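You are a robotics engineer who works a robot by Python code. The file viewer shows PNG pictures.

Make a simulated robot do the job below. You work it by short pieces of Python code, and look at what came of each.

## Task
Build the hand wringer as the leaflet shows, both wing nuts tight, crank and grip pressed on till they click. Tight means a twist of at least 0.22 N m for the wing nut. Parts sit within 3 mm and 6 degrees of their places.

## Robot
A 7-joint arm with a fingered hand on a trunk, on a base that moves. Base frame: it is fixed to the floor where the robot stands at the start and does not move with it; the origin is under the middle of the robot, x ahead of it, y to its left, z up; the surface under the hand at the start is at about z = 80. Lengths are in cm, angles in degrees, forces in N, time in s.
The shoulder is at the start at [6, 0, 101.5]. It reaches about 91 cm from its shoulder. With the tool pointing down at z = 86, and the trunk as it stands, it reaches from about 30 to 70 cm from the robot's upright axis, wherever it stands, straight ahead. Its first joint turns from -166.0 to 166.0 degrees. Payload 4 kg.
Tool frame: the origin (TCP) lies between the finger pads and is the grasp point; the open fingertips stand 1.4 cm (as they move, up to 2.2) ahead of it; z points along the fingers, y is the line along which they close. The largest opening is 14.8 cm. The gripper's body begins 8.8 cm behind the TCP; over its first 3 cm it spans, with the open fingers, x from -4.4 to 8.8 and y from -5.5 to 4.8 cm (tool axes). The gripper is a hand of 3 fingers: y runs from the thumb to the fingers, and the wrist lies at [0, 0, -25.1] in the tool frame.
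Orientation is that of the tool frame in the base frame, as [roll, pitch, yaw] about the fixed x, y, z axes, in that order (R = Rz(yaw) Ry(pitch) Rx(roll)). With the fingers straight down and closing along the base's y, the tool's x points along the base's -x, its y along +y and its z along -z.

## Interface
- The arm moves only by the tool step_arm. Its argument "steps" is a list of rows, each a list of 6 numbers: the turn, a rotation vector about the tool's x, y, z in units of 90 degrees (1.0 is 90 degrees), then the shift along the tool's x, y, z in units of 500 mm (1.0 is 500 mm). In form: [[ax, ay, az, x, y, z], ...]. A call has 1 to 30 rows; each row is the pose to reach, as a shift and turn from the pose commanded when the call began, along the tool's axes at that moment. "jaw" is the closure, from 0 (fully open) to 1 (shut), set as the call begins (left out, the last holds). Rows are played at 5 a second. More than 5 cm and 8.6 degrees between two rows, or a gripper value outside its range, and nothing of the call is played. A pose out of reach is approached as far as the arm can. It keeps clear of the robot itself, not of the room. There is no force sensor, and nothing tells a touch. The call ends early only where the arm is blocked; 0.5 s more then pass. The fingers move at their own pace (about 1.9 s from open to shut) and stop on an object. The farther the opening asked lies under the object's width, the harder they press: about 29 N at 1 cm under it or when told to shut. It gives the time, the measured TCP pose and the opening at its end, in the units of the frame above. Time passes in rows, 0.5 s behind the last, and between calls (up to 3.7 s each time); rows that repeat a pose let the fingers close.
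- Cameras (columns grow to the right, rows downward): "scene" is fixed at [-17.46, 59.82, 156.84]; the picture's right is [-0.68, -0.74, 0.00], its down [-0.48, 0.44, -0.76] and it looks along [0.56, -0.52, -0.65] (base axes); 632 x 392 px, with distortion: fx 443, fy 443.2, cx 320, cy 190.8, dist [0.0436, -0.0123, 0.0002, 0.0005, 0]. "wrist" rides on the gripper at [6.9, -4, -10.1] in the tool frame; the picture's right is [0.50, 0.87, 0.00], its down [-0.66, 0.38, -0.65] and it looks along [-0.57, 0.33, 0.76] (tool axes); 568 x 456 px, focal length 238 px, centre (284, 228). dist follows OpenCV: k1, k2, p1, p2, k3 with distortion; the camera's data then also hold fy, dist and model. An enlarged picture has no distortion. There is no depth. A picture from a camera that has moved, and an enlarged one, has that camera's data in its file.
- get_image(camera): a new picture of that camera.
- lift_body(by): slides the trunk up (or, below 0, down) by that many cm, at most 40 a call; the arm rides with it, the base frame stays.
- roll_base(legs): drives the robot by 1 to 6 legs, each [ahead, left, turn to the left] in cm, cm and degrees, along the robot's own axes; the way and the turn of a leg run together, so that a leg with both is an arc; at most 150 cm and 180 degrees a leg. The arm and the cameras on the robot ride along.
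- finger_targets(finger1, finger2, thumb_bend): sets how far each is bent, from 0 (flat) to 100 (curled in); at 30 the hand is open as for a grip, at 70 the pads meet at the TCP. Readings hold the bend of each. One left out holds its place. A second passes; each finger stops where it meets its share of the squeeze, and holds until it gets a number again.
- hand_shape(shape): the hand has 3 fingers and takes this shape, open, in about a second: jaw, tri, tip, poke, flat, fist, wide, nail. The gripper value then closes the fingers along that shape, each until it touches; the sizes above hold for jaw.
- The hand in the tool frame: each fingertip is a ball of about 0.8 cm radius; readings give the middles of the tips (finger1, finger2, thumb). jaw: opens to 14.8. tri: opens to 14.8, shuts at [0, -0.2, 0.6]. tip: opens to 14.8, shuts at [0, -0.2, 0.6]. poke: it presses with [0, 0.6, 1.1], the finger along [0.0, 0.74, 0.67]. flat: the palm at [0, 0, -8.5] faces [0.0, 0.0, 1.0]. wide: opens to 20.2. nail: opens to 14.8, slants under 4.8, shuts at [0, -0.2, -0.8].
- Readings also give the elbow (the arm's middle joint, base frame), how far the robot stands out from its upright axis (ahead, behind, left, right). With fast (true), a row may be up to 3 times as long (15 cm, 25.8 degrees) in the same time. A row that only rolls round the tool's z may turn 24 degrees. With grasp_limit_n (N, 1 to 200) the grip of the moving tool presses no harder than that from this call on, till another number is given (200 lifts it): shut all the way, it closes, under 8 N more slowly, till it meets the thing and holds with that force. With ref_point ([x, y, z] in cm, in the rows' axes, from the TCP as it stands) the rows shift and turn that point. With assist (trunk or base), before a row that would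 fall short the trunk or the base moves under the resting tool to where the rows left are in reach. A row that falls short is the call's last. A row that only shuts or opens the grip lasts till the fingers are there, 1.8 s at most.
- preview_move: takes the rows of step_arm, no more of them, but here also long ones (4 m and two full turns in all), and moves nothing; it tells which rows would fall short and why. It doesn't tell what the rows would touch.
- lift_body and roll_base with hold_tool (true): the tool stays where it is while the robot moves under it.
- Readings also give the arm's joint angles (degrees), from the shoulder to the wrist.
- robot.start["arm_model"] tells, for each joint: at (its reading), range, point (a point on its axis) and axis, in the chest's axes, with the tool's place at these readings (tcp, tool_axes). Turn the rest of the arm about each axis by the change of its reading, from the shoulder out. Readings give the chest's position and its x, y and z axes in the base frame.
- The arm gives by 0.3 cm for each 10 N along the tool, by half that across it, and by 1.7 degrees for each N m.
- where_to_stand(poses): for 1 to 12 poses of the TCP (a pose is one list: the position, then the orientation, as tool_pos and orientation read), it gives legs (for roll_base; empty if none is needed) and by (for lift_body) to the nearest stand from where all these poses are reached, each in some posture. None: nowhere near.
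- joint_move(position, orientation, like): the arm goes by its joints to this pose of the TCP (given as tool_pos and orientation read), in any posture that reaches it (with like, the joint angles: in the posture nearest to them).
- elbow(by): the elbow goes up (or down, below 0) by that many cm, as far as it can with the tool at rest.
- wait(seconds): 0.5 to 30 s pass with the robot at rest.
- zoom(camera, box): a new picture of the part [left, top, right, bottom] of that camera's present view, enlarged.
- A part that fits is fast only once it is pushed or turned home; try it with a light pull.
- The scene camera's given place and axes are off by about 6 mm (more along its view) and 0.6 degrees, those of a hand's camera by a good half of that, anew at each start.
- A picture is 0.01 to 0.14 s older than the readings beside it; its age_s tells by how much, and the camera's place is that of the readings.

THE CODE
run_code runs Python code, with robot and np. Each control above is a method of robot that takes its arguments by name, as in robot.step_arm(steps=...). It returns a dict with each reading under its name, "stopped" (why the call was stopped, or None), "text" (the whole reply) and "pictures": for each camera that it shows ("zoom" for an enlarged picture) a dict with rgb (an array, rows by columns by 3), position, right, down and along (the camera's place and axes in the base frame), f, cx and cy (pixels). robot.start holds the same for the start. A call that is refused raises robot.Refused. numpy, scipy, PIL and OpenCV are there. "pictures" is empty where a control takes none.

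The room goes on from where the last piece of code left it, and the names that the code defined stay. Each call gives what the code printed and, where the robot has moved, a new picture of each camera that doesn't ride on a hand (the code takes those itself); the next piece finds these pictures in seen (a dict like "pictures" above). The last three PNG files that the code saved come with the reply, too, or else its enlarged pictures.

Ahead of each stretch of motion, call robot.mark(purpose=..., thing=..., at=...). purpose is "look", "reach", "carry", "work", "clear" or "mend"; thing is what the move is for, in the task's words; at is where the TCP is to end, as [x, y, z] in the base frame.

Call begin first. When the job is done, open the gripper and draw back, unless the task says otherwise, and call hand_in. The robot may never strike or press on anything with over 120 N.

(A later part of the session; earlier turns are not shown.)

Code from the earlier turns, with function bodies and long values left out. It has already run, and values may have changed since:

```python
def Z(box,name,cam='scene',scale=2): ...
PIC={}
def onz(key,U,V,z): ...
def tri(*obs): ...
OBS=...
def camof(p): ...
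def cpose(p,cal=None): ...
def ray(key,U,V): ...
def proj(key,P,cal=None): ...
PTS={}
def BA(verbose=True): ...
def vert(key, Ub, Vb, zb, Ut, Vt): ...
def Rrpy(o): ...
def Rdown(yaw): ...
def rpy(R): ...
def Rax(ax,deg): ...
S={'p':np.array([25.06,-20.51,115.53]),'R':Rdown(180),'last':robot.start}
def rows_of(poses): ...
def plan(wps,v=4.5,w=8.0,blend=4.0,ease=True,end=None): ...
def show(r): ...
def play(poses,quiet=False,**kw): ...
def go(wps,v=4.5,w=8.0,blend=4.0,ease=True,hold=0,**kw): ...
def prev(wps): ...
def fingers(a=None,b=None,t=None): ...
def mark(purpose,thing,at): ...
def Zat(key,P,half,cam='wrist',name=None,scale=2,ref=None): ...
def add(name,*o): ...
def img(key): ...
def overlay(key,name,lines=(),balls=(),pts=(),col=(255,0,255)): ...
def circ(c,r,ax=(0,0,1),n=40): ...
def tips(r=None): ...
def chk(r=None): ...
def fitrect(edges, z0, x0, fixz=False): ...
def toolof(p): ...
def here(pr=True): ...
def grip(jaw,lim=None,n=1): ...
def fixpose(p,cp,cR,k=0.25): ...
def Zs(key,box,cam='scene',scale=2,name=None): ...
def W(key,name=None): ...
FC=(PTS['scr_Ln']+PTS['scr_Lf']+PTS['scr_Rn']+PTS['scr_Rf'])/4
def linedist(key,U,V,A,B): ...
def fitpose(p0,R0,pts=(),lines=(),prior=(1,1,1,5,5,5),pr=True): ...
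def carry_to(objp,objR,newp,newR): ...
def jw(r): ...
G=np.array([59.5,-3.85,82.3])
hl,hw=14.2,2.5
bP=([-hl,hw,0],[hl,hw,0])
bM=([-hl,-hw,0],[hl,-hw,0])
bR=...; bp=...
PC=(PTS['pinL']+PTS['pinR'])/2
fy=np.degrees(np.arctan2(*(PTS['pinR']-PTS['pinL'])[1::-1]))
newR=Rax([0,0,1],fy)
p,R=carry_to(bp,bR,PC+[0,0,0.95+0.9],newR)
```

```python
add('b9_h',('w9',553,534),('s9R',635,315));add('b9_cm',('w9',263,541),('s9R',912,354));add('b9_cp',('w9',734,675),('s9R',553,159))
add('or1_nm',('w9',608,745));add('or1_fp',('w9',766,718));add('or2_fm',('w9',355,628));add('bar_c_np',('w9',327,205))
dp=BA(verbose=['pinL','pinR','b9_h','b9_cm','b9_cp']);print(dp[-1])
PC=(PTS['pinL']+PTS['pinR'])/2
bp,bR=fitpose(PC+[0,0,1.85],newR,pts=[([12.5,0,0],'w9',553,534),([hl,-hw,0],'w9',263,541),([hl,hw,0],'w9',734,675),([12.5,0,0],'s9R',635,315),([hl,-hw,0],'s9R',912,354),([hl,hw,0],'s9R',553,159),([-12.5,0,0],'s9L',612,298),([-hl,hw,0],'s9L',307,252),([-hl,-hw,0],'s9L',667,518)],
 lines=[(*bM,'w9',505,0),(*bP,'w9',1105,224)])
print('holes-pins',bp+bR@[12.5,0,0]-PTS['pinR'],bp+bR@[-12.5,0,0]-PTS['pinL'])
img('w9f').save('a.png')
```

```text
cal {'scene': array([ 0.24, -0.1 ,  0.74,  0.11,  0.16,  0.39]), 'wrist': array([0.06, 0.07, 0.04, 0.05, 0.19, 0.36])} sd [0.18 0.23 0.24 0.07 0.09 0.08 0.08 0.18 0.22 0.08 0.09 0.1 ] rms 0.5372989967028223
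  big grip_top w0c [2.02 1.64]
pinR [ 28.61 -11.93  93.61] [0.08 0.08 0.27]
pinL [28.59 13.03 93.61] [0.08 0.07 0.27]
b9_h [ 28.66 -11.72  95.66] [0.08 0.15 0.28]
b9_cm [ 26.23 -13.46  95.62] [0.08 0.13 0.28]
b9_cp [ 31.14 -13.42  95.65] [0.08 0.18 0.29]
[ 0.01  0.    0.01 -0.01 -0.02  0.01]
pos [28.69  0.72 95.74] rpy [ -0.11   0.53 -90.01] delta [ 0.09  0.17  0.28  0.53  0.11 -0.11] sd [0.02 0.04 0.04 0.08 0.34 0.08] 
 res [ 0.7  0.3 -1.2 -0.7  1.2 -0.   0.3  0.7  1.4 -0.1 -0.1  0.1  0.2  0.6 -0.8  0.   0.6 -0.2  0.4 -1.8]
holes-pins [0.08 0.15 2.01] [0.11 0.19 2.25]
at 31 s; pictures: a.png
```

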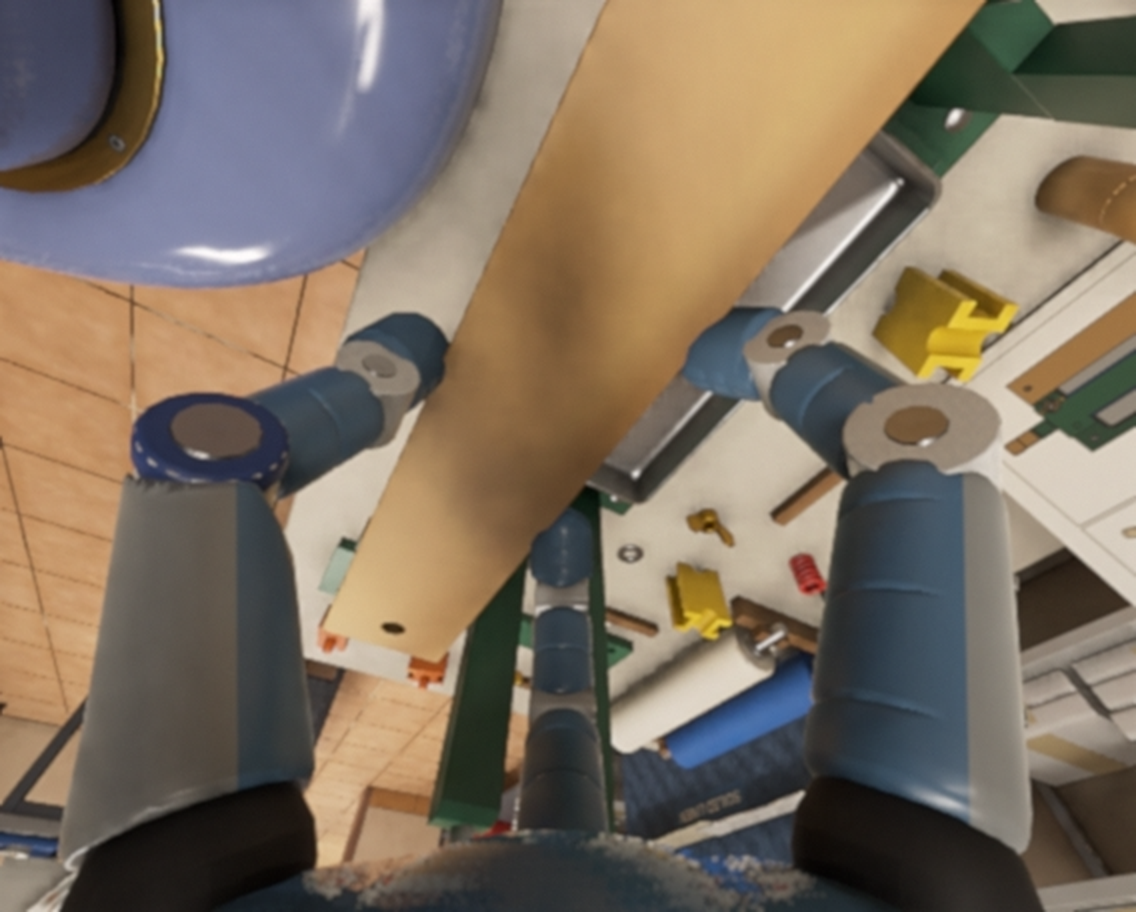

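```python
newR=Rax([0,0,1],-89.95)
p,R=carry_to(bp,bR,PC+[0,0,0.45],newR);print(p,rpy(R))
go([(p+[0,0,1.0],R,0.5),(p,R,0.4)],blend=0.2)
here()
Zat('w10',PTS['pinR']+[0,0,1],70,name='a.png');Zat('s10L',PTS['pinL']+[0,0,1],30,'scene','b.png');Zat('s10R',PTS['pinR']+[0,0,1],30,'scene','c.png')
```

```text
[29.65 -0.19 93.76] [-177.8     0.05   90.1 ]
t 32.0 pos [29.75 -0.15 93.7 ] ori [-177.7, 0.2, 90.0] | err [ 0.1   0.04 -0.06] [-0.15  0.1  -0.1 ] | open 5.6 bend [52.0, 52.0, 56.0] | q [78.6, -33.0, 60.7, 138.7, 30.5, 64.7, -37.5] trunk [-45.0, 14.0] stopped None
tool by camera [29.75 -0.09 93.65] err [ 0.1   0.1  -0.11] [-0.15  0.02 -0.11]
at 32 s; pictures: scene, a.png, b.png, c.png
```

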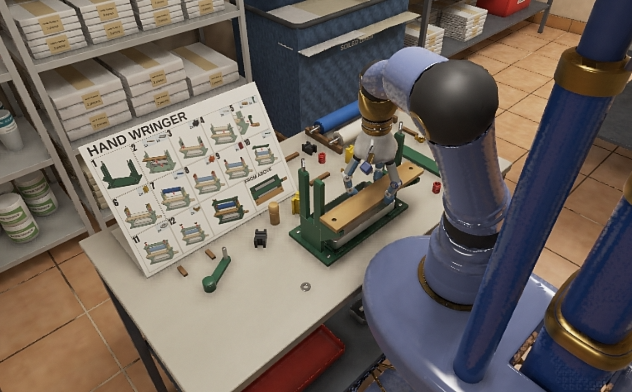

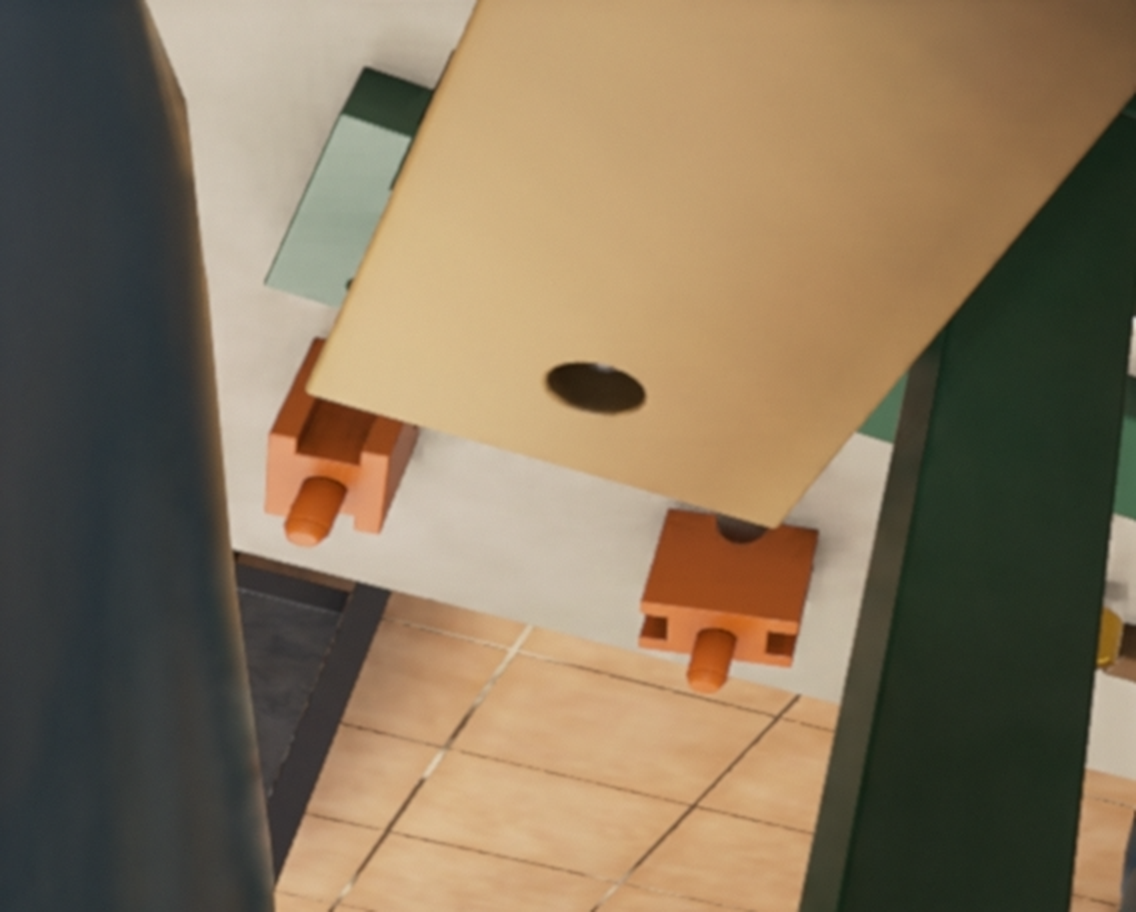

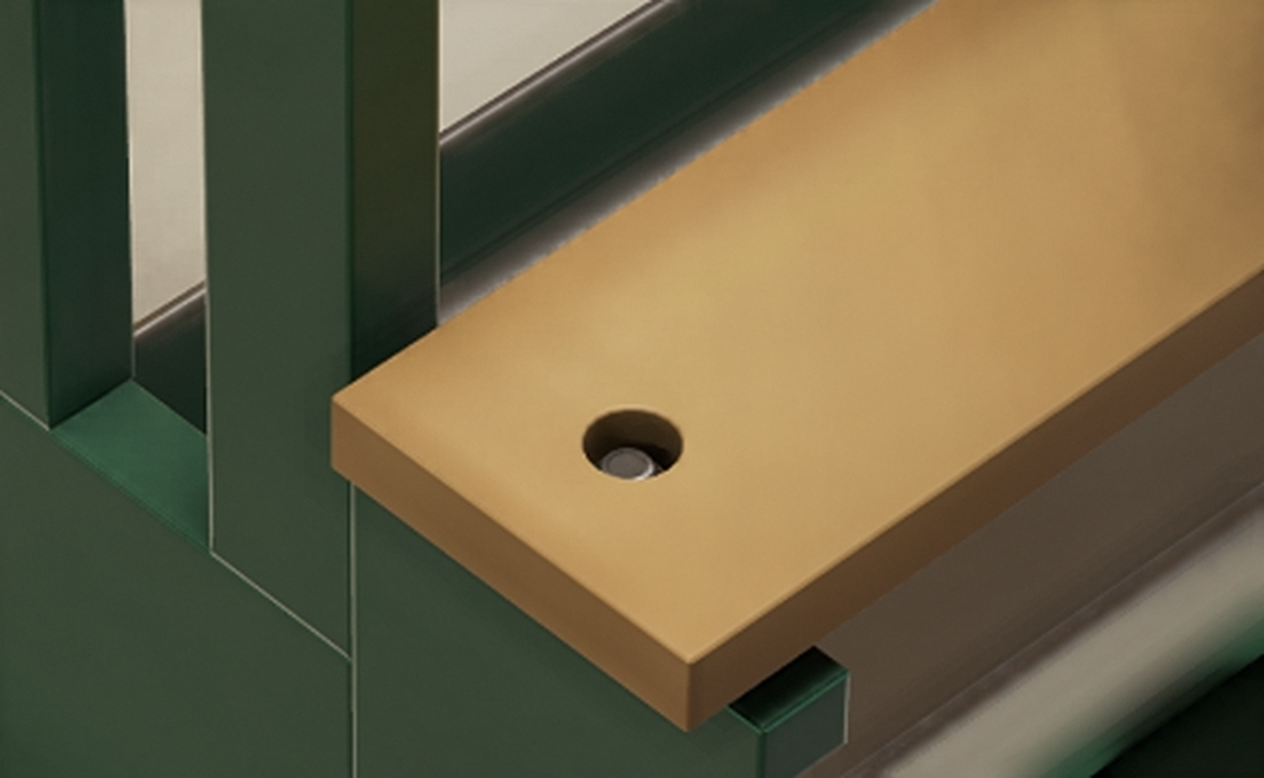

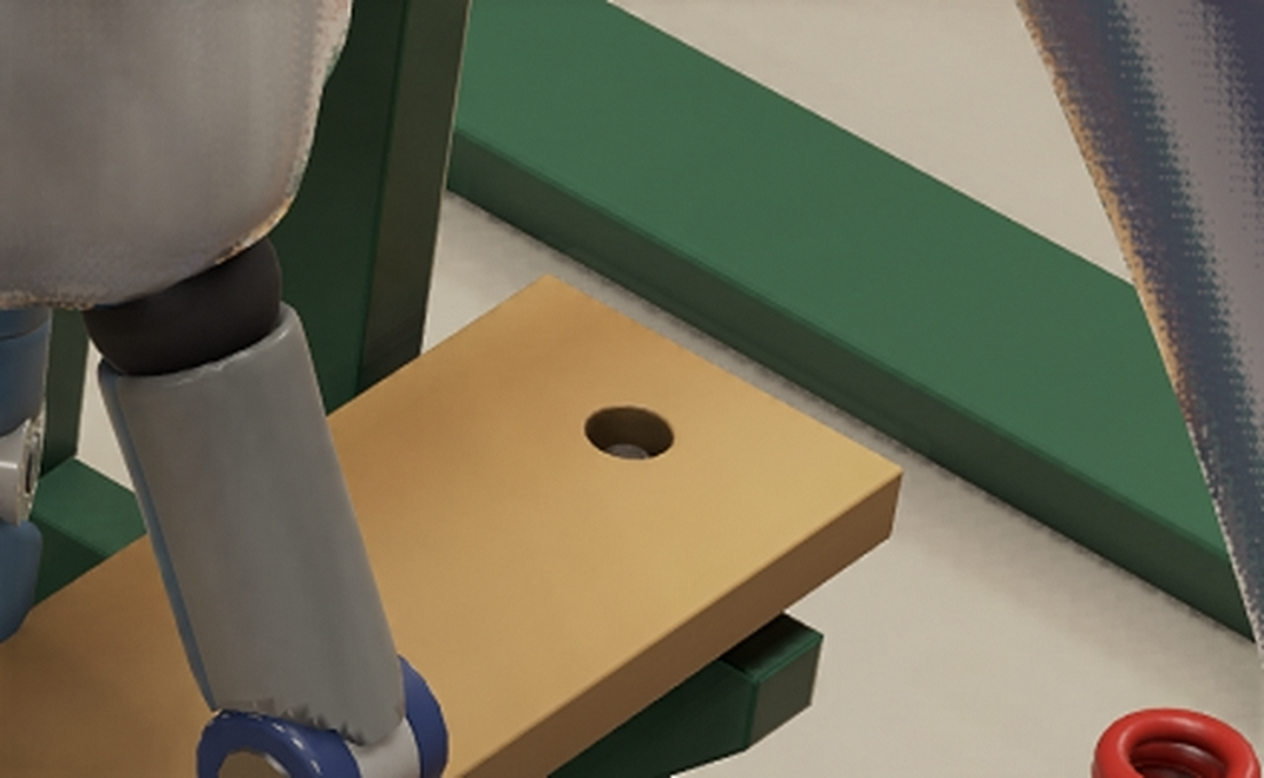

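```python
go([(S['p']+[0,0,-1.0],S['R'],0.5)])
here()
mark('clear','wooden board',S['p']+[0,0,5])
grip(jw(5.1))
def blockpose(names):
    P=np.array([PTS[n] for n in names]);return P
P=blockpose(['bkL_a','bkL_b','bkL_c','bkL_d']);c=P.mean(0);u=(P[0]+P[1]-P[2]-P[3]);yaw=np.degrees(np.arctan2(u[1],u[0]));print(P,c,yaw)
R=Rdown(yaw);G=np.array([c[0],c[1],82.1])+1.4*R[:,1];print(G)
mark('reach','left black bearing block',G)
go([(S['p']+[0,0,4.5],Rdown(90),2.5),([44,1,98],Rdown(100)),([47,17,95],Rdown(130)),(G+[0,0,7],R)],blend=4)
fingers(64,64,52.5)
here()
W('w11','a.png');Zat('w11a',c,55,name='b.png');Zat('s11',[30,0,92],75,'scene','c.png')
```

```text
t 32.9 pos [29.61 -0.21 93.01] ori [-177.7, 0.1, 89.9] | err [-0.04 -0.02  0.25] [-0.05  0.1  -0.2 ] | open 5.6 bend [52.0, 52.0, 56.0] | q [79.4, -32.0, 62.3, 139.5, 30.7, 62.8, -37.3] trunk [-45.0, 14.0] stopped None
tool by camera [29.7  -0.33 92.79] err [ 0.05 -0.14  0.04] [ 0.    0.13 -0.23]
t 34.4 pos [29.75 -0.26 92.68] ori [-177.8, 0.2, 90.0] | err [ 0.1  -0.07 -0.08] [-0.15 -0.   -0.1 ] | open 8.77 bend [46.0, 46.0, 46.0] | q [79.5, -31.8, 62.5, 139.8, 30.7, 62.2, -37.5] trunk [-45.0, 14.0] stopped None
tips [[4.47, 2.6, 0.58], [-4.44, 2.6, 0.64], [0.05, -5.1, 0.62]]
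[[44.38 22.85 82.76]
 [42.61 20.95 82.76]
 [45.32 18.49 82.76]
 [47.05 20.34 82.76]] [44.84 20.66 82.76] 137.20741571741445
[45.79 21.68 82.1 ]
t 37.2 pos [45.65 21.51 89.16] ori [-179.9, 0.1, 137.0] | err [-0.14 -0.17  0.06] [-0.14 -0.01 -0.21] | open 8.71 bend [46.0, 47.0, 46.0] | q [107.7, -37.9, 119.9, 102.8, 37.2, 61.7, -48.5] trunk [-45.0, 14.0] stopped None
t 38.5 pos [45.65 21.5  89.16] ori [180.0, 0.1, 137.0] | err [-0.14 -0.18  0.06] [-0.07 -0.07 -0.21] | open 4.26 bend [61.0, 60.0, 52.0] | q [107.7, -37.9, 119.9, 102.9, 37.2, 61.6, -48.5] trunk [-45.0, 14.0] stopped None
tips [[2.09, 1.16, 0.72], [-2.22, 1.36, 0.74], [-0.04, -4.26, 0.58]]
tool by camera [45.52 21.58 89.09] err [-0.27 -0.1  -0.01] [ 0.04 -0.18 -0.14]
at 38 s; pictures: scene, a.png, b.png, c.png
```

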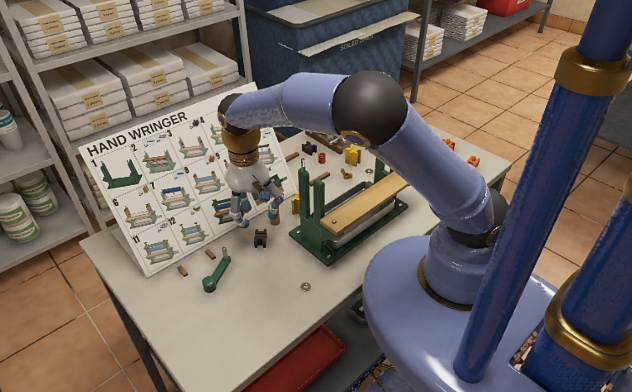

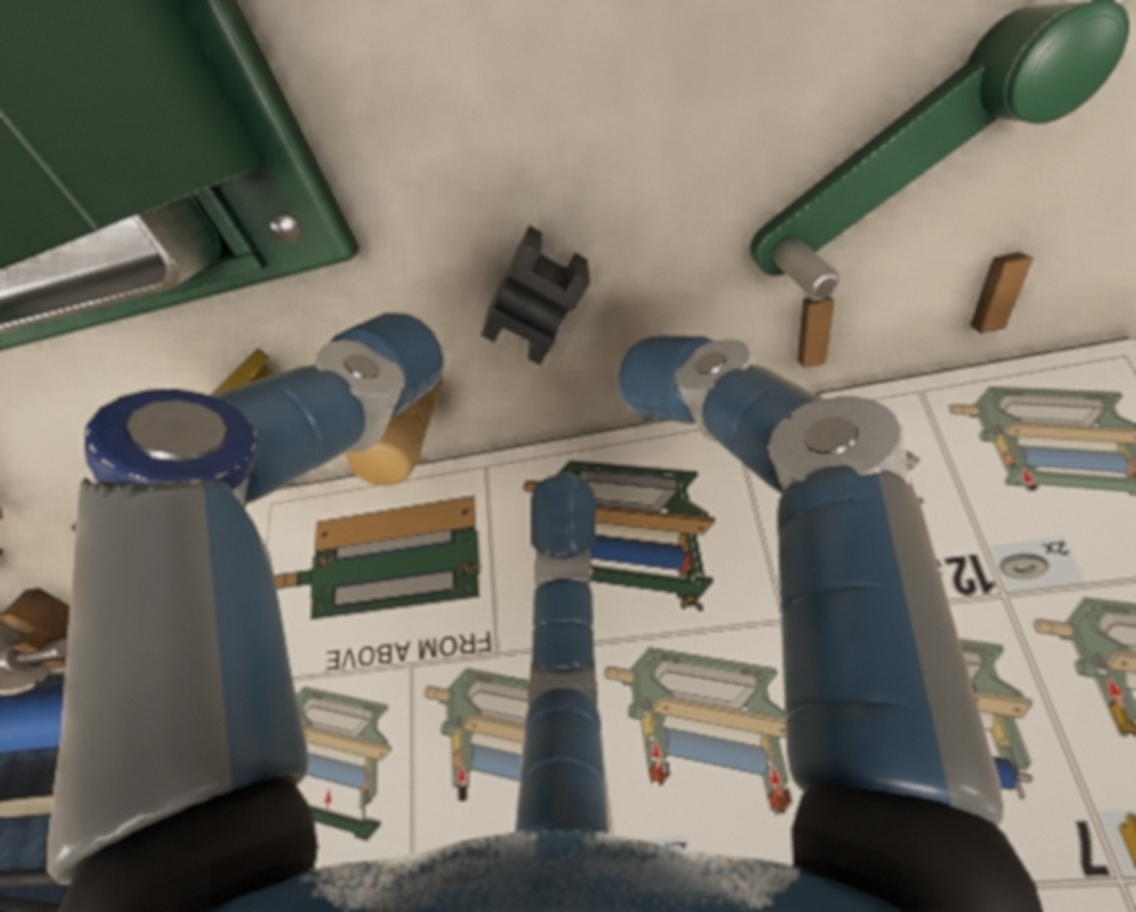

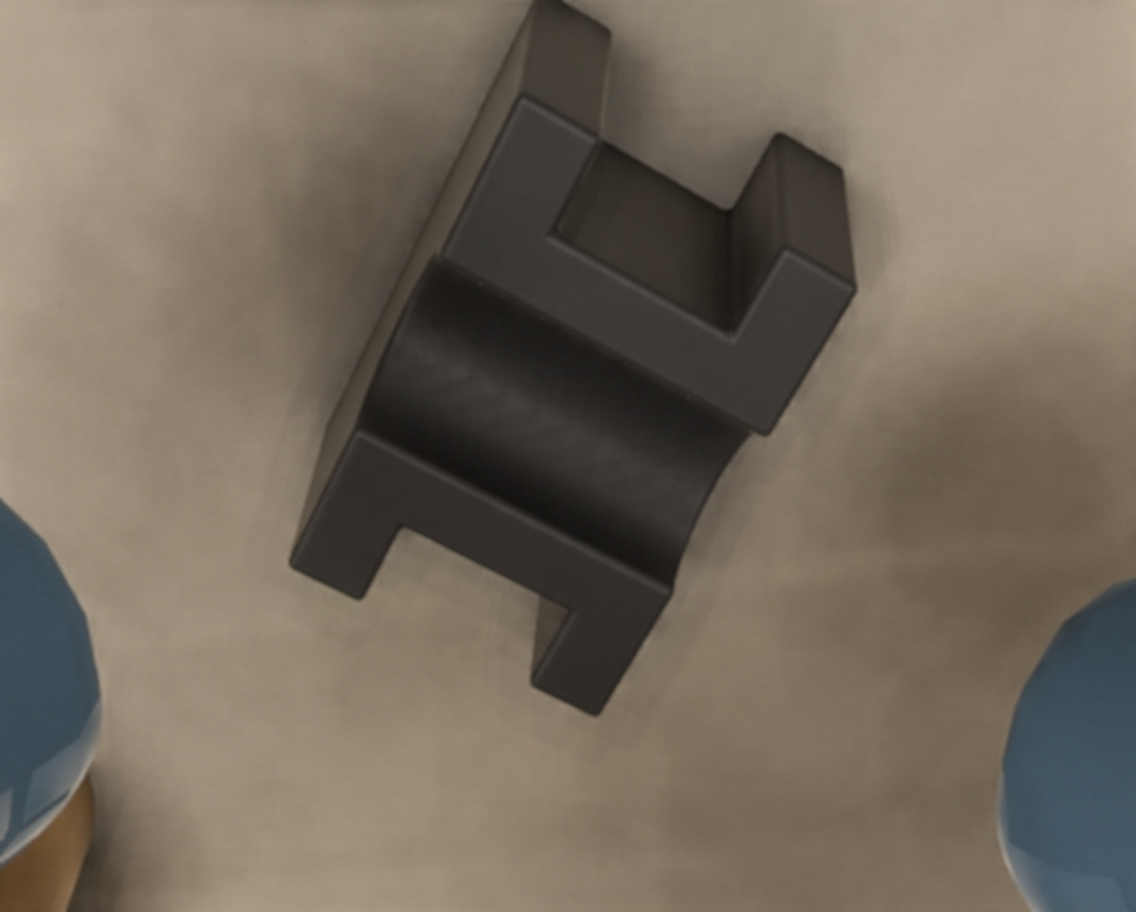

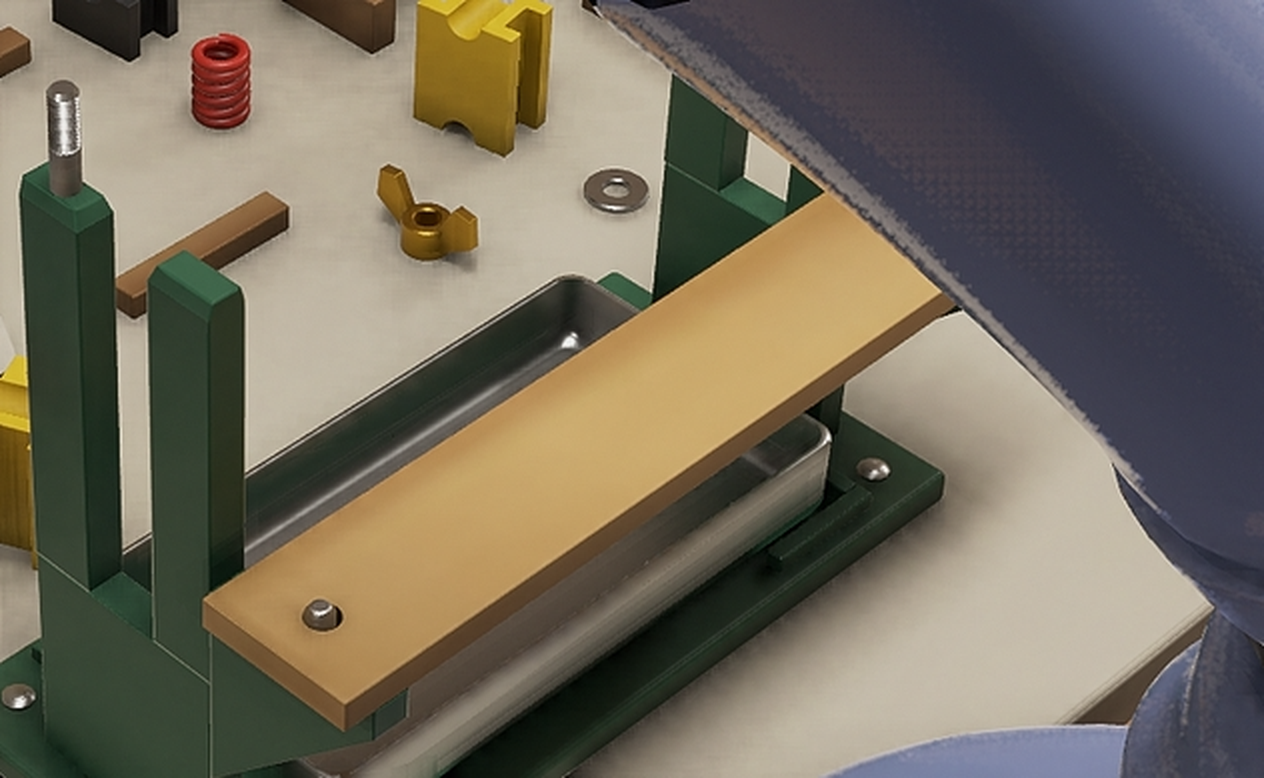

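```python
add('bkL_a',('w11a',857,288));add('bkL_b',('w11a',524,94));add('bkL_c',('w11a',288,565));add('bkL_d',('w11a',597,717))
add('scr_Lf',('w11',284,226));add('crpin',('w11',823,284));add('grip_top',('w11',378,464))
OBS['hub_top']=[('s_cr',490,545),('w2b',937,95),('w11',1068,64)]
OBS['grip_top']=[o for o in OBS['grip_top'] if o[0]!='w0c']
dp=BA(verbose=['bkL_a','bkL_b','bkL_c','bkL_d','crpin','hub_top','grip_top','pinL','studL','washL']);print(dp[-2:])
z=PTS['bkL_a'][2];P=blockpose(['bkL_a','bkL_b','bkL_c','bkL_d']);c=P.mean(0);u=(P[0]+P[1]-P[2]-P[3]);yaw=np.degrees(np.arctan2(u[1],u[0]));Rb=Rax([0,0,1],yaw)
print(c,yaw);print(np.array([Rb.T@(onz('w11a',U,V,z)-c) for U,V in [(524,94),(598,138),(551,235),(734,339),(787,249),(857,288),(768,436),(674,594),(597,717),(531,685),(572,612),(402,526),(362,600),(288,565),(359,431),(442,256)]]))
print('height',vert('w11a',787,249,z,779,133))
print('board',onz('s11',346,707,93.1),onz('s11',203,599,93.1),onz('s11',322,616,93.1))
print(S['p'],PIC['w11a']['dp'],PIC['w11a']['tool'][0])
```

```text
cal {'scene': array([ 0.25, -0.06,  0.7 ,  0.14,  0.15,  0.37]), 'wrist': array([0.04, 0.08, 0.04, 0.04, 0.23, 0.37])} sd [0.18 0.23 0.22 0.07 0.09 0.07 0.07 0.18 0.21 0.07 0.08 0.09] rms 0.5434854611242854
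  big bkL_b s_gb [-3.39  0.3 ]
pinL [28.59 13.04 93.61] [0.08 0.07 0.27]
washL [27.9  21.72 80.69] [0.08 0.07 0.27]
grip_top [47.62 14.3  86.34] [0.08 0.07 0.28]
studL [ 37.59  13.06 104.37] [0.08 0.06 0.27]
crpin [45.27 29.92 84.85] [0.08 0.06 0.28]
bkL_a [44.31 22.91 82.81] [0.07 0.06 0.28]
bkL_b [42.61 21.07 82.81] [0.07 0.06 0.28]
bkL_c [45.34 18.51 82.81] [0.07 0.07 0.28]
bkL_d [47.06 20.36 82.81] [0.08 0.06 0.28]
hub_top [41.48 36.53 82.84] [0.09 0.07 0.27]
[[-0.   -0.02 -0.01  0.01  0.01 -0.02]
 [ 0.01  0.    0.01 -0.01 -0.02  0.01]]
[44.83 20.71 82.81] 136.94694112309065
[[ 1.88  1.25  0.  ]
 [ 1.87  0.71  0.  ]
 [ 1.17  0.69  0.  ]
 [ 1.17 -0.71  0.  ]
 [ 1.87 -0.71  0.  ]
 [ 1.88 -1.25  0.  ]
 [ 0.69 -1.26  0.  ]
 [-0.69 -1.28  0.  ]
 [-1.88 -1.27  0.  ]
 [-1.88 -0.71  0.  ]
 [-1.19 -0.7   0.  ]
 [-1.2   0.67  0.  ]
 [-1.87  0.68  0.  ]
 [-1.88  1.26  0.  ]
 [-0.7   1.23  0.  ]
 [ 0.69  1.25  0.  ]]
height (array([43.95, 22.51, 82.81]), array([43.95, 22.5 , 80.47]))
board [26.1  14.65 93.1 ] [31.13 14.62 93.1 ] [28.7 12.9 93.1]
[45.79 21.68 89.1 ] [-0.   -0.02 -0.01  0.01  0.01 -0.02] [45.72 21.66 89.1 ]
at 38 s; pictures: none, as the robot has not moved
```

```python
R=Rdown(yaw);G=np.array([c[0]+0.05,c[1],82.15])+1.36*R[:,1]
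go([(G+[0,0,3],R,2.5),(G,R,1.3)],blend=1,grasp_limit_n=10)
print(S['last']['fingertips'])
W('w12','a.png')
fingers(67.3,67.3,63)
here()
Zat('w12a',c+[0,0,-0.5],75,name='b.png');Zat('s12',c,30,'scene','c.png')
```

```text
t 40.0 pos [45.81 21.67 82.15] ori [180.0, 0.1, 137.1] | err [ 0.   -0.04  0.  ] [-0.07 -0.07  0.15] | open 3.9 bend [64.0, 64.0, 52.0] | q [111.6, -44.3, 125.8, 105.7, 44.4, 53.9, -53.3] trunk [-45.0, 14.0] stopped None
[[1.77, 1.03, 0.61], [-1.71, 1.03, 0.63], [-0.02, -4.12, 0.61]]
t 41.3 pos [45.82 21.68 82.15] ori [179.9, 0.1, 137.1] | err [ 0.01 -0.03  0.  ] [ 0.   -0.14  0.15] | open 2.41 bend [66.0, 66.0, 61.0] | q [111.6, -44.3, 125.8, 105.7, 44.4, 53.9, -53.4] trunk [-45.0, 14.0] stopped None
tips [[1.1, 0.85, 0.72], [-1.14, 0.82, 0.69], [-0.07, -2.78, 0.7]]
tool by camera [45.73 21.71 82.17] err [-0.08  0.01  0.02] [ 0.02 -0.12  0.18]
at 41 s; pictures: scene, a.png, b.png, c.png
```

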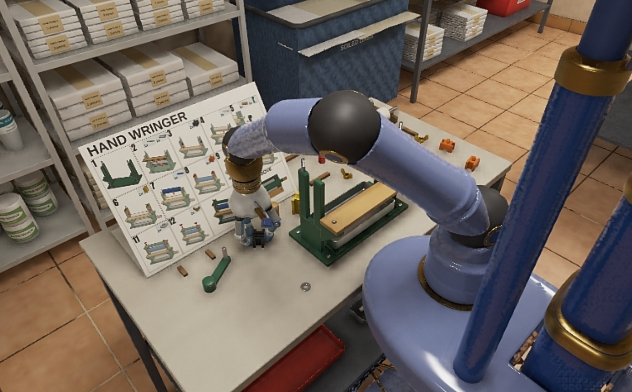

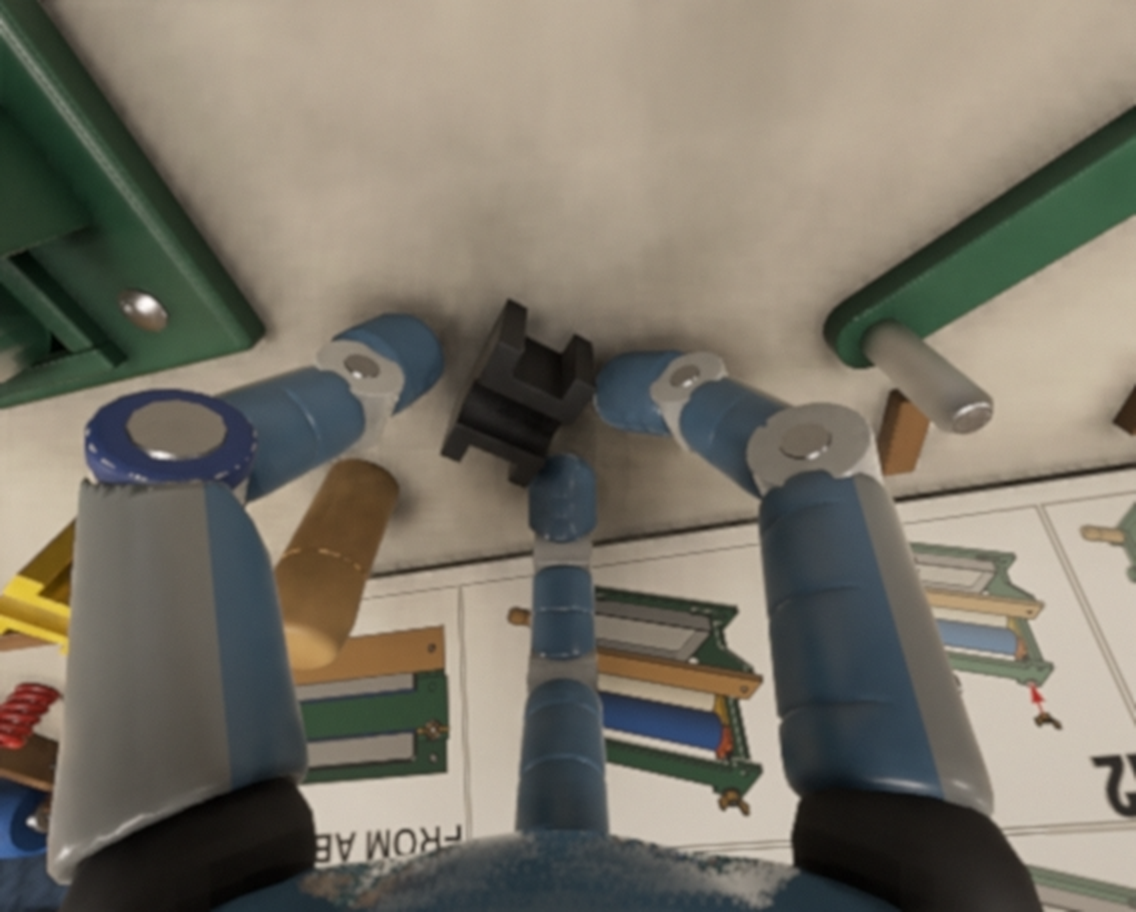

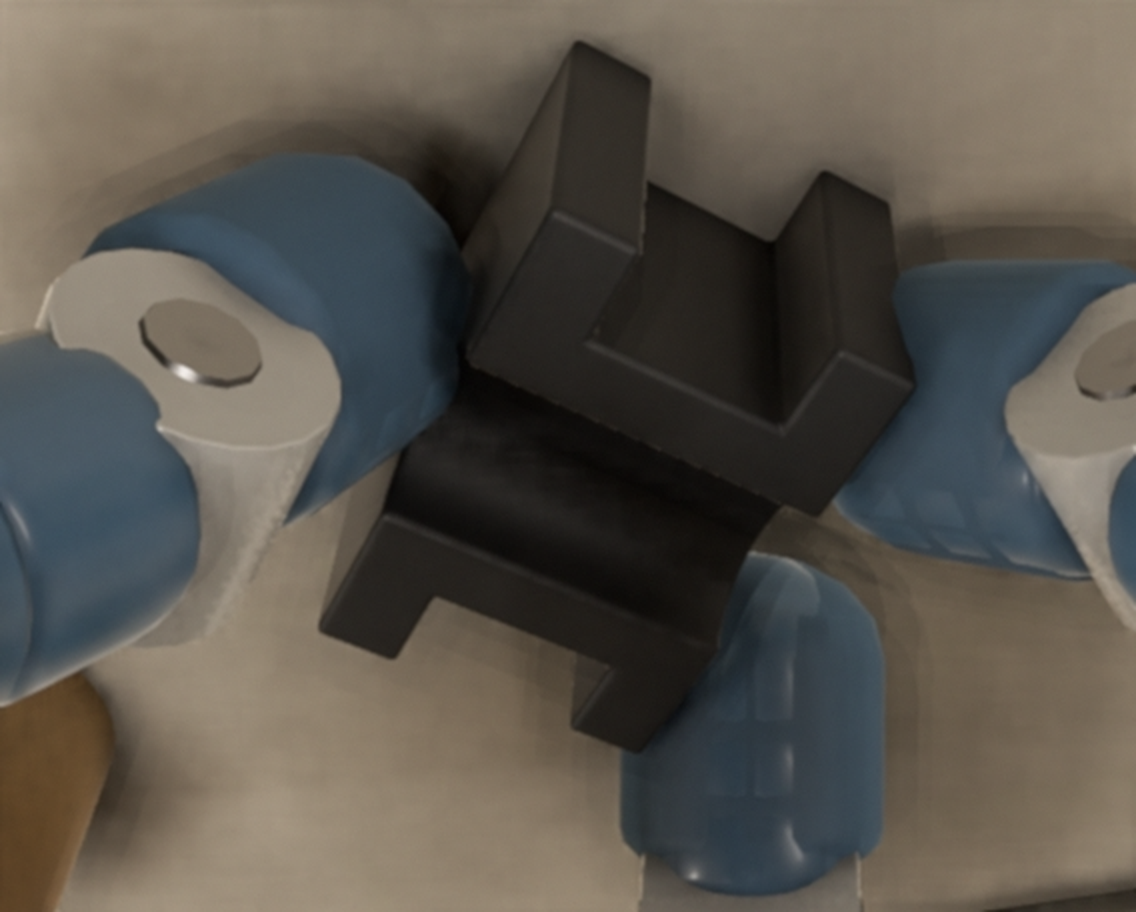

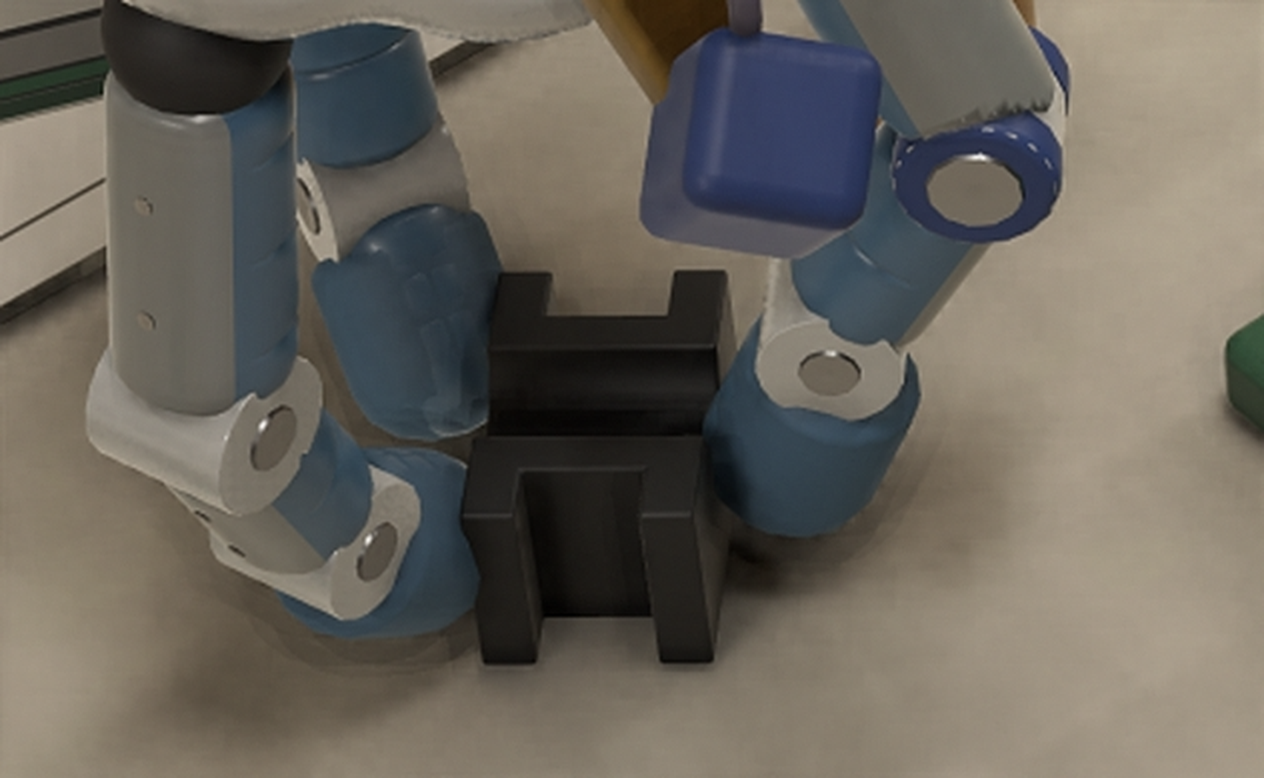

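```python
A_,B_,g_,w_=1.88,1.26,0.70,1.18
def blockfit(p0,R0,obs,prior=(.5,.5,.5,5,5,5)): return fitpose(p0,R0,pts=obs,prior=prior)
kp,kR=blockfit(c,Rb,[([A_,B_,0],'w12a',553,209),([A_,-B_,0],'w12a',916,384),([-A_,-B_,0],'w12a',640,754),([-A_,B_,0],'w12a',318,629),([A_,B_,-2.34],'w12a',578,40),([A_,-B_,-2.34],'w12a',890,204),
 ([A_,B_,0],'s12',694,515),([A_,-B_,0],'s12',461,516),([-A_,-B_,0],'s12',499,272),([-A_,B_,0],'s12',726,270),([A_,B_,-2.34],'s12',713,663),([A_,-B_,-2.34],'s12',482,664)])
print('in hand',S['R'].T@(kp-S['p']))
def frame():
    global FC,FY,SL,SR,ZP
    FC=(PTS['studL']+PTS['studR']+PTS['scr_Ln']+PTS['scr_Lf']+PTS['scr_Rn']+PTS['scr_Rf'])/6;FC[2]=0
    d=PTS['pinL']-PTS['pinR']+PTS['scr_Ln']-PTS['scr_Rn']+PTS['scr_Lf']-PTS['scr_Rf'];FY=np.degrees(np.arctan2(d[1],d[0]))-90
    e=Rax([0,0,1],FY)[:,1];SL=FC+12.5*e;SR=FC-12.5*e;ZP=PTS['pLn_ni'][2];print('frame',FC,FY,SL,SR,ZP)
frame()
p,R=carry_to(kp,kR,SL+[0,0,ZP+0.6+2.34],Rax([0,0,1],180+FY));print(p,rpy(R))
mark('carry','left black bearing block',[p[0],p[1],96.4])
go([(S['p']+[0,0,5],S['R'],2.5),([43,19.5,108.5],Rdown(165)),(p+[0,0,4.5],R),(p,R,1.5)],blend=3)
here()
Zat('w13',SL+[0,0,ZP+1],80,name='a.png');Zat('s13',SL+[0,0,ZP+1.5],28,'scene','b.png')
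```

```text
pos [45.11 20.94 82.75] rpy [  0.24  -0.07 137.11] delta [ 0.28  0.23 -0.06 -0.13  0.22  0.17] sd [0.03 0.02 0.04 0.45 0.46 0.32] 
 res [ 1.1  0.5  0.6  0.8  1.1 -0.3  2.   0.3  1.2  1.   0.8  1.   0.9  0.2  1.3  0.4  1.7 -0.2  1.1  0.   0.9 -0.1  1.8  0.1]
in hand [-0.01 -1.03 -0.6 ]
frame [35.31  0.55  0.  ] 0.11243785932266803 [35.29 13.05  0.  ] [ 35.34 -11.95   0.  ] 101.36714132372911
[ 35.28  14.09 103.71] [179.76   0.07 179.95]
t 44.3 pos [ 35.23  14.12 103.63] ori [-180.0, 0.0, 179.7] | err [-0.05  0.03 -0.08] [-0.24  0.07 -0.25] | open 2.34 bend [67.0, 66.0, 61.0] | q [82.7, 13.0, 117.5, 113.3, -12.0, 73.2, -50.8] trunk [-45.0, 14.0] stopped None
tool by camera [ 35.26  14.09 103.6 ] err [-0.01  0.   -0.12] [-0.28  0.07 -0.22]
at 44 s; pictures: scene, a.png, b.png
```

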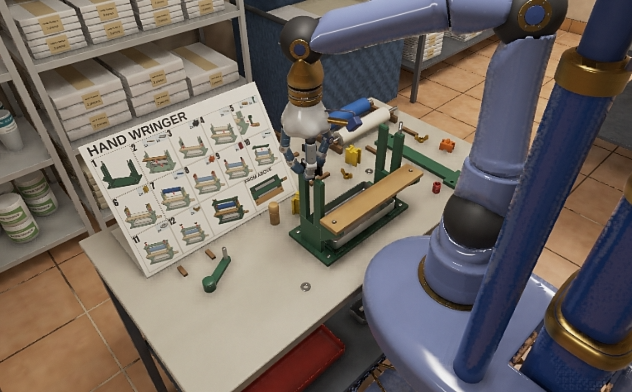

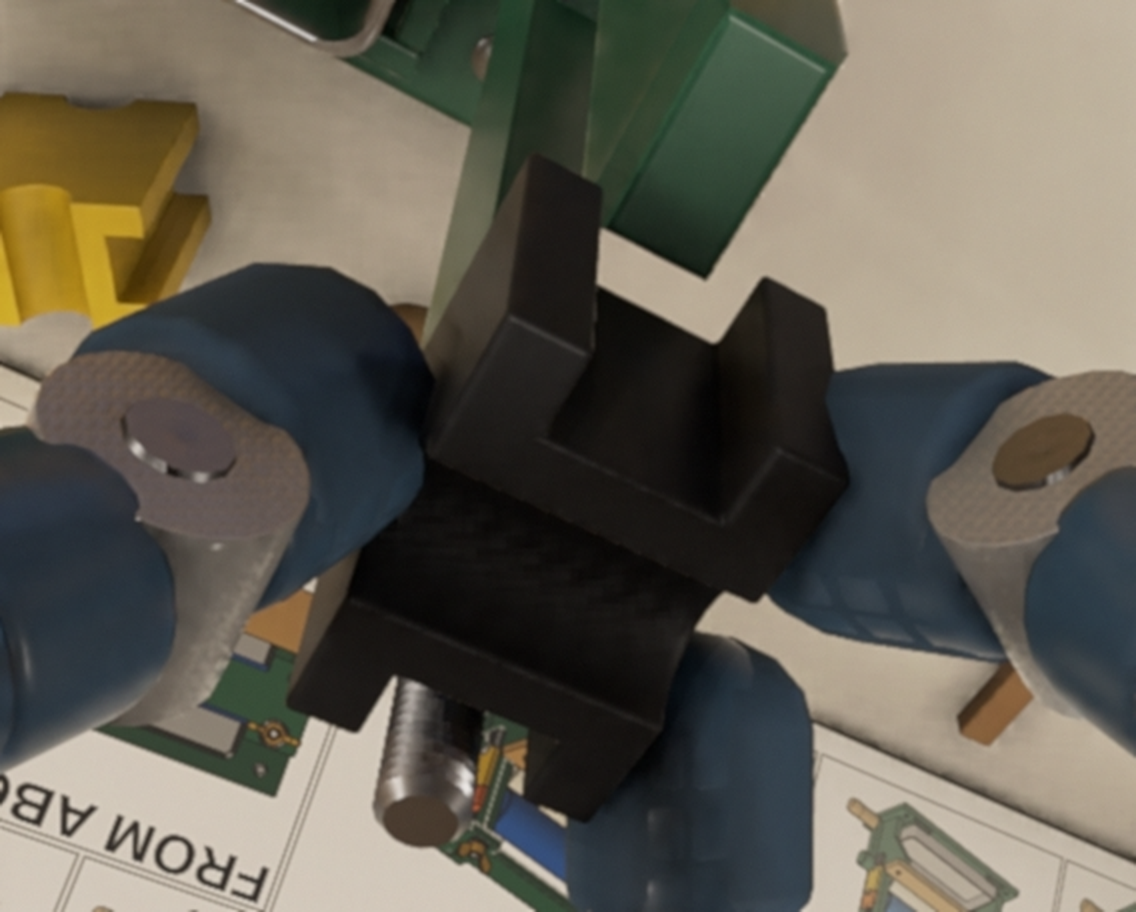

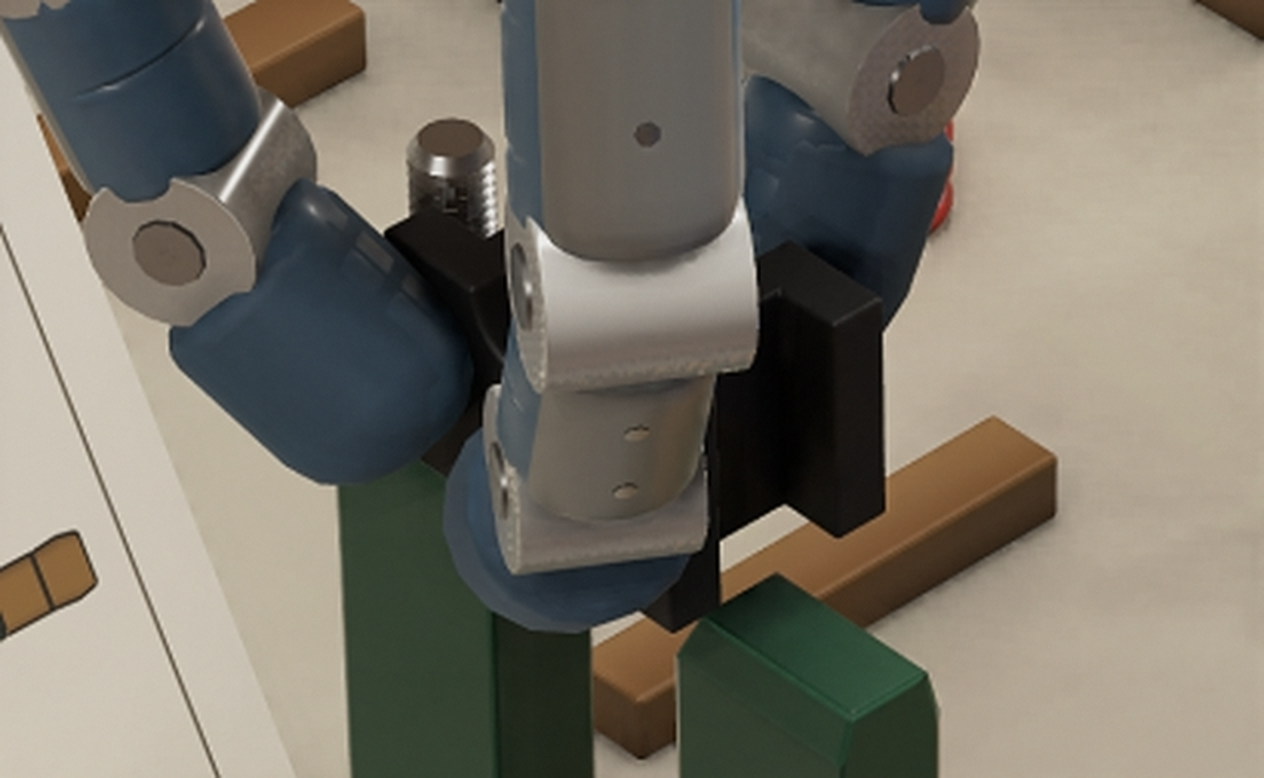

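```python
import inspect
add('pLn_ni',('w13',731,10));add('pLn_no',('w13',833,68));add('pLn_fo',('w13',706,279));add('pLn_fi',('w13',608,228));add('studL',('w13',422,820),('s13',451,137))
add('pLn_ni',('s13',926,675));add('pLn_no',('s13',850,722));add('pLn_fo',('s13',703,620));add('pLn_fi',('s13',777,572))
add('ylL_b',('w13',140,207));add('ylL_c',('w13',146,304))
OBS['ylL_c']=OBS['ylL_c'][:-1]
dp=BA(verbose=['studL','pLn_ni','pLn_no','pLn_fo','pLn_fi']);print(dp[-2:]);frame()
kp,kR=blockfit(SL+[0,0,ZP+2.94],Rax([0,0,1],180),[([A_,B_,0],'w13',511,313),([A_,-B_,0],'w13',850,482),([-A_,-B_,0],'w13',588,821),([-A_,B_,0],'w13',286,706),([A_,B_,-2.34],'w13',533,153),([A_,-B_,-2.34],'w13',826,309),([A_,-g_,-2.34],'w13',766,277),([A_,g_,-2.34],'w13',600,186),
 ([A_,B_,0],'s13',881,298),([A_,g_,0],'s13',835,325),([A_,B_,-2.34],'s13',886,509),([A_,g_,-2.34],'s13',838,538),([A_,-B_,-2.34],'s13',673,633),([-A_,-B_,0],'s13',384,234)])
print('bottom centre - slot',kp+kR@[0,0,-2.34]-SL)
```

```text
cal {'scene': array([ 0.26, -0.11,  0.68,  0.1 ,  0.14,  0.39]), 'wrist': array([0.06, 0.08, 0.06, 0.07, 0.21, 0.4 ])} sd [0.15 0.22 0.21 0.06 0.08 0.06 0.06 0.18 0.21 0.07 0.08 0.08] rms 0.5494845425562394
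  big studL w1L [0.66 2.42]
  big bkL_b s_gb [-3.42  0.35]
studL [ 37.63  13.08 104.39] [0.06 0.05 0.27]
pLn_ni [ 31.94  12.63 101.36] [0.06 0.05 0.27]
pLn_no [ 31.94  13.51 101.34] [0.06 0.05 0.27]
pLn_fo [ 33.87  13.53 101.36] [0.06 0.05 0.27]
pLn_fi [ 33.86  12.64 101.37] [0.06 0.05 0.27]
[[ 0.01 -0.    0.01 -0.02 -0.02  0.01]
 [-0.01 -0.   -0.03 -0.03  0.05 -0.04]]
frame [35.32  0.57  0.  ] 0.08525775877312469 [35.3  13.07  0.  ] [ 35.34 -11.93   0.  ] 101.35846500187137
pos [ 35.28  13.05 104.25] rpy [  0.51  -0.6  179.42] delta [-0.03 -0.02 -0.05 -0.5   0.6  -0.58] sd [0.02 0.01 0.02 0.49 0.4  0.38] 
 res [ 0.1  0.2 -0.3 -0.2 -0.1 -0.5  0.9 -0.6  0.3  0.1 -0.3 -0.1 -0.6 -0.2  0.6  0.9  0.3  0.1 -0.1  0.1 -0.1  0.2  0.3 -0.4  0.2 -0.2 -0.3 -0.7]
bottom centre - slot [ -0.05  -0.04 101.91]
at 44 s; pictures: none, as the robot has not moved
```

```python
p,R=carry_to(kp,kR,SL+[0,0,ZP+2.34],Rax([0,0,1],180+FY));print(p,rpy(R))
go([(p,R,0.4),(p+[0,0,-1.0],R,0.5),([p[0],p[1],96.4],R,1.5)],blend=0.2)
here()
Zat('s14',SL+[0,0,98],45,'scene','a.png');W('w14','b.png')
```

```text
[ 35.3   14.12 103.17] [ 179.26    0.67 -179.39]
t 46.5 pos [35.33 14.06 96.37] ori [179.2, 0.8, -179.4] | err [ 0.03 -0.06 -0.03] [ 0.06 -0.12 -0.  ] | open 2.33 bend [67.0, 66.0, 60.0] | q [81.5, 5.4, 110.1, 123.4, -5.6, 57.6, -59.0] trunk [-45.0, 14.0] stopped None
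tool by camera [35.24 14.04 96.4 ] err [-0.06 -0.08 -0.  ] [ 0.08 -0.16  0.  ]
at 46 s; pictures: scene, a.png, b.png
```

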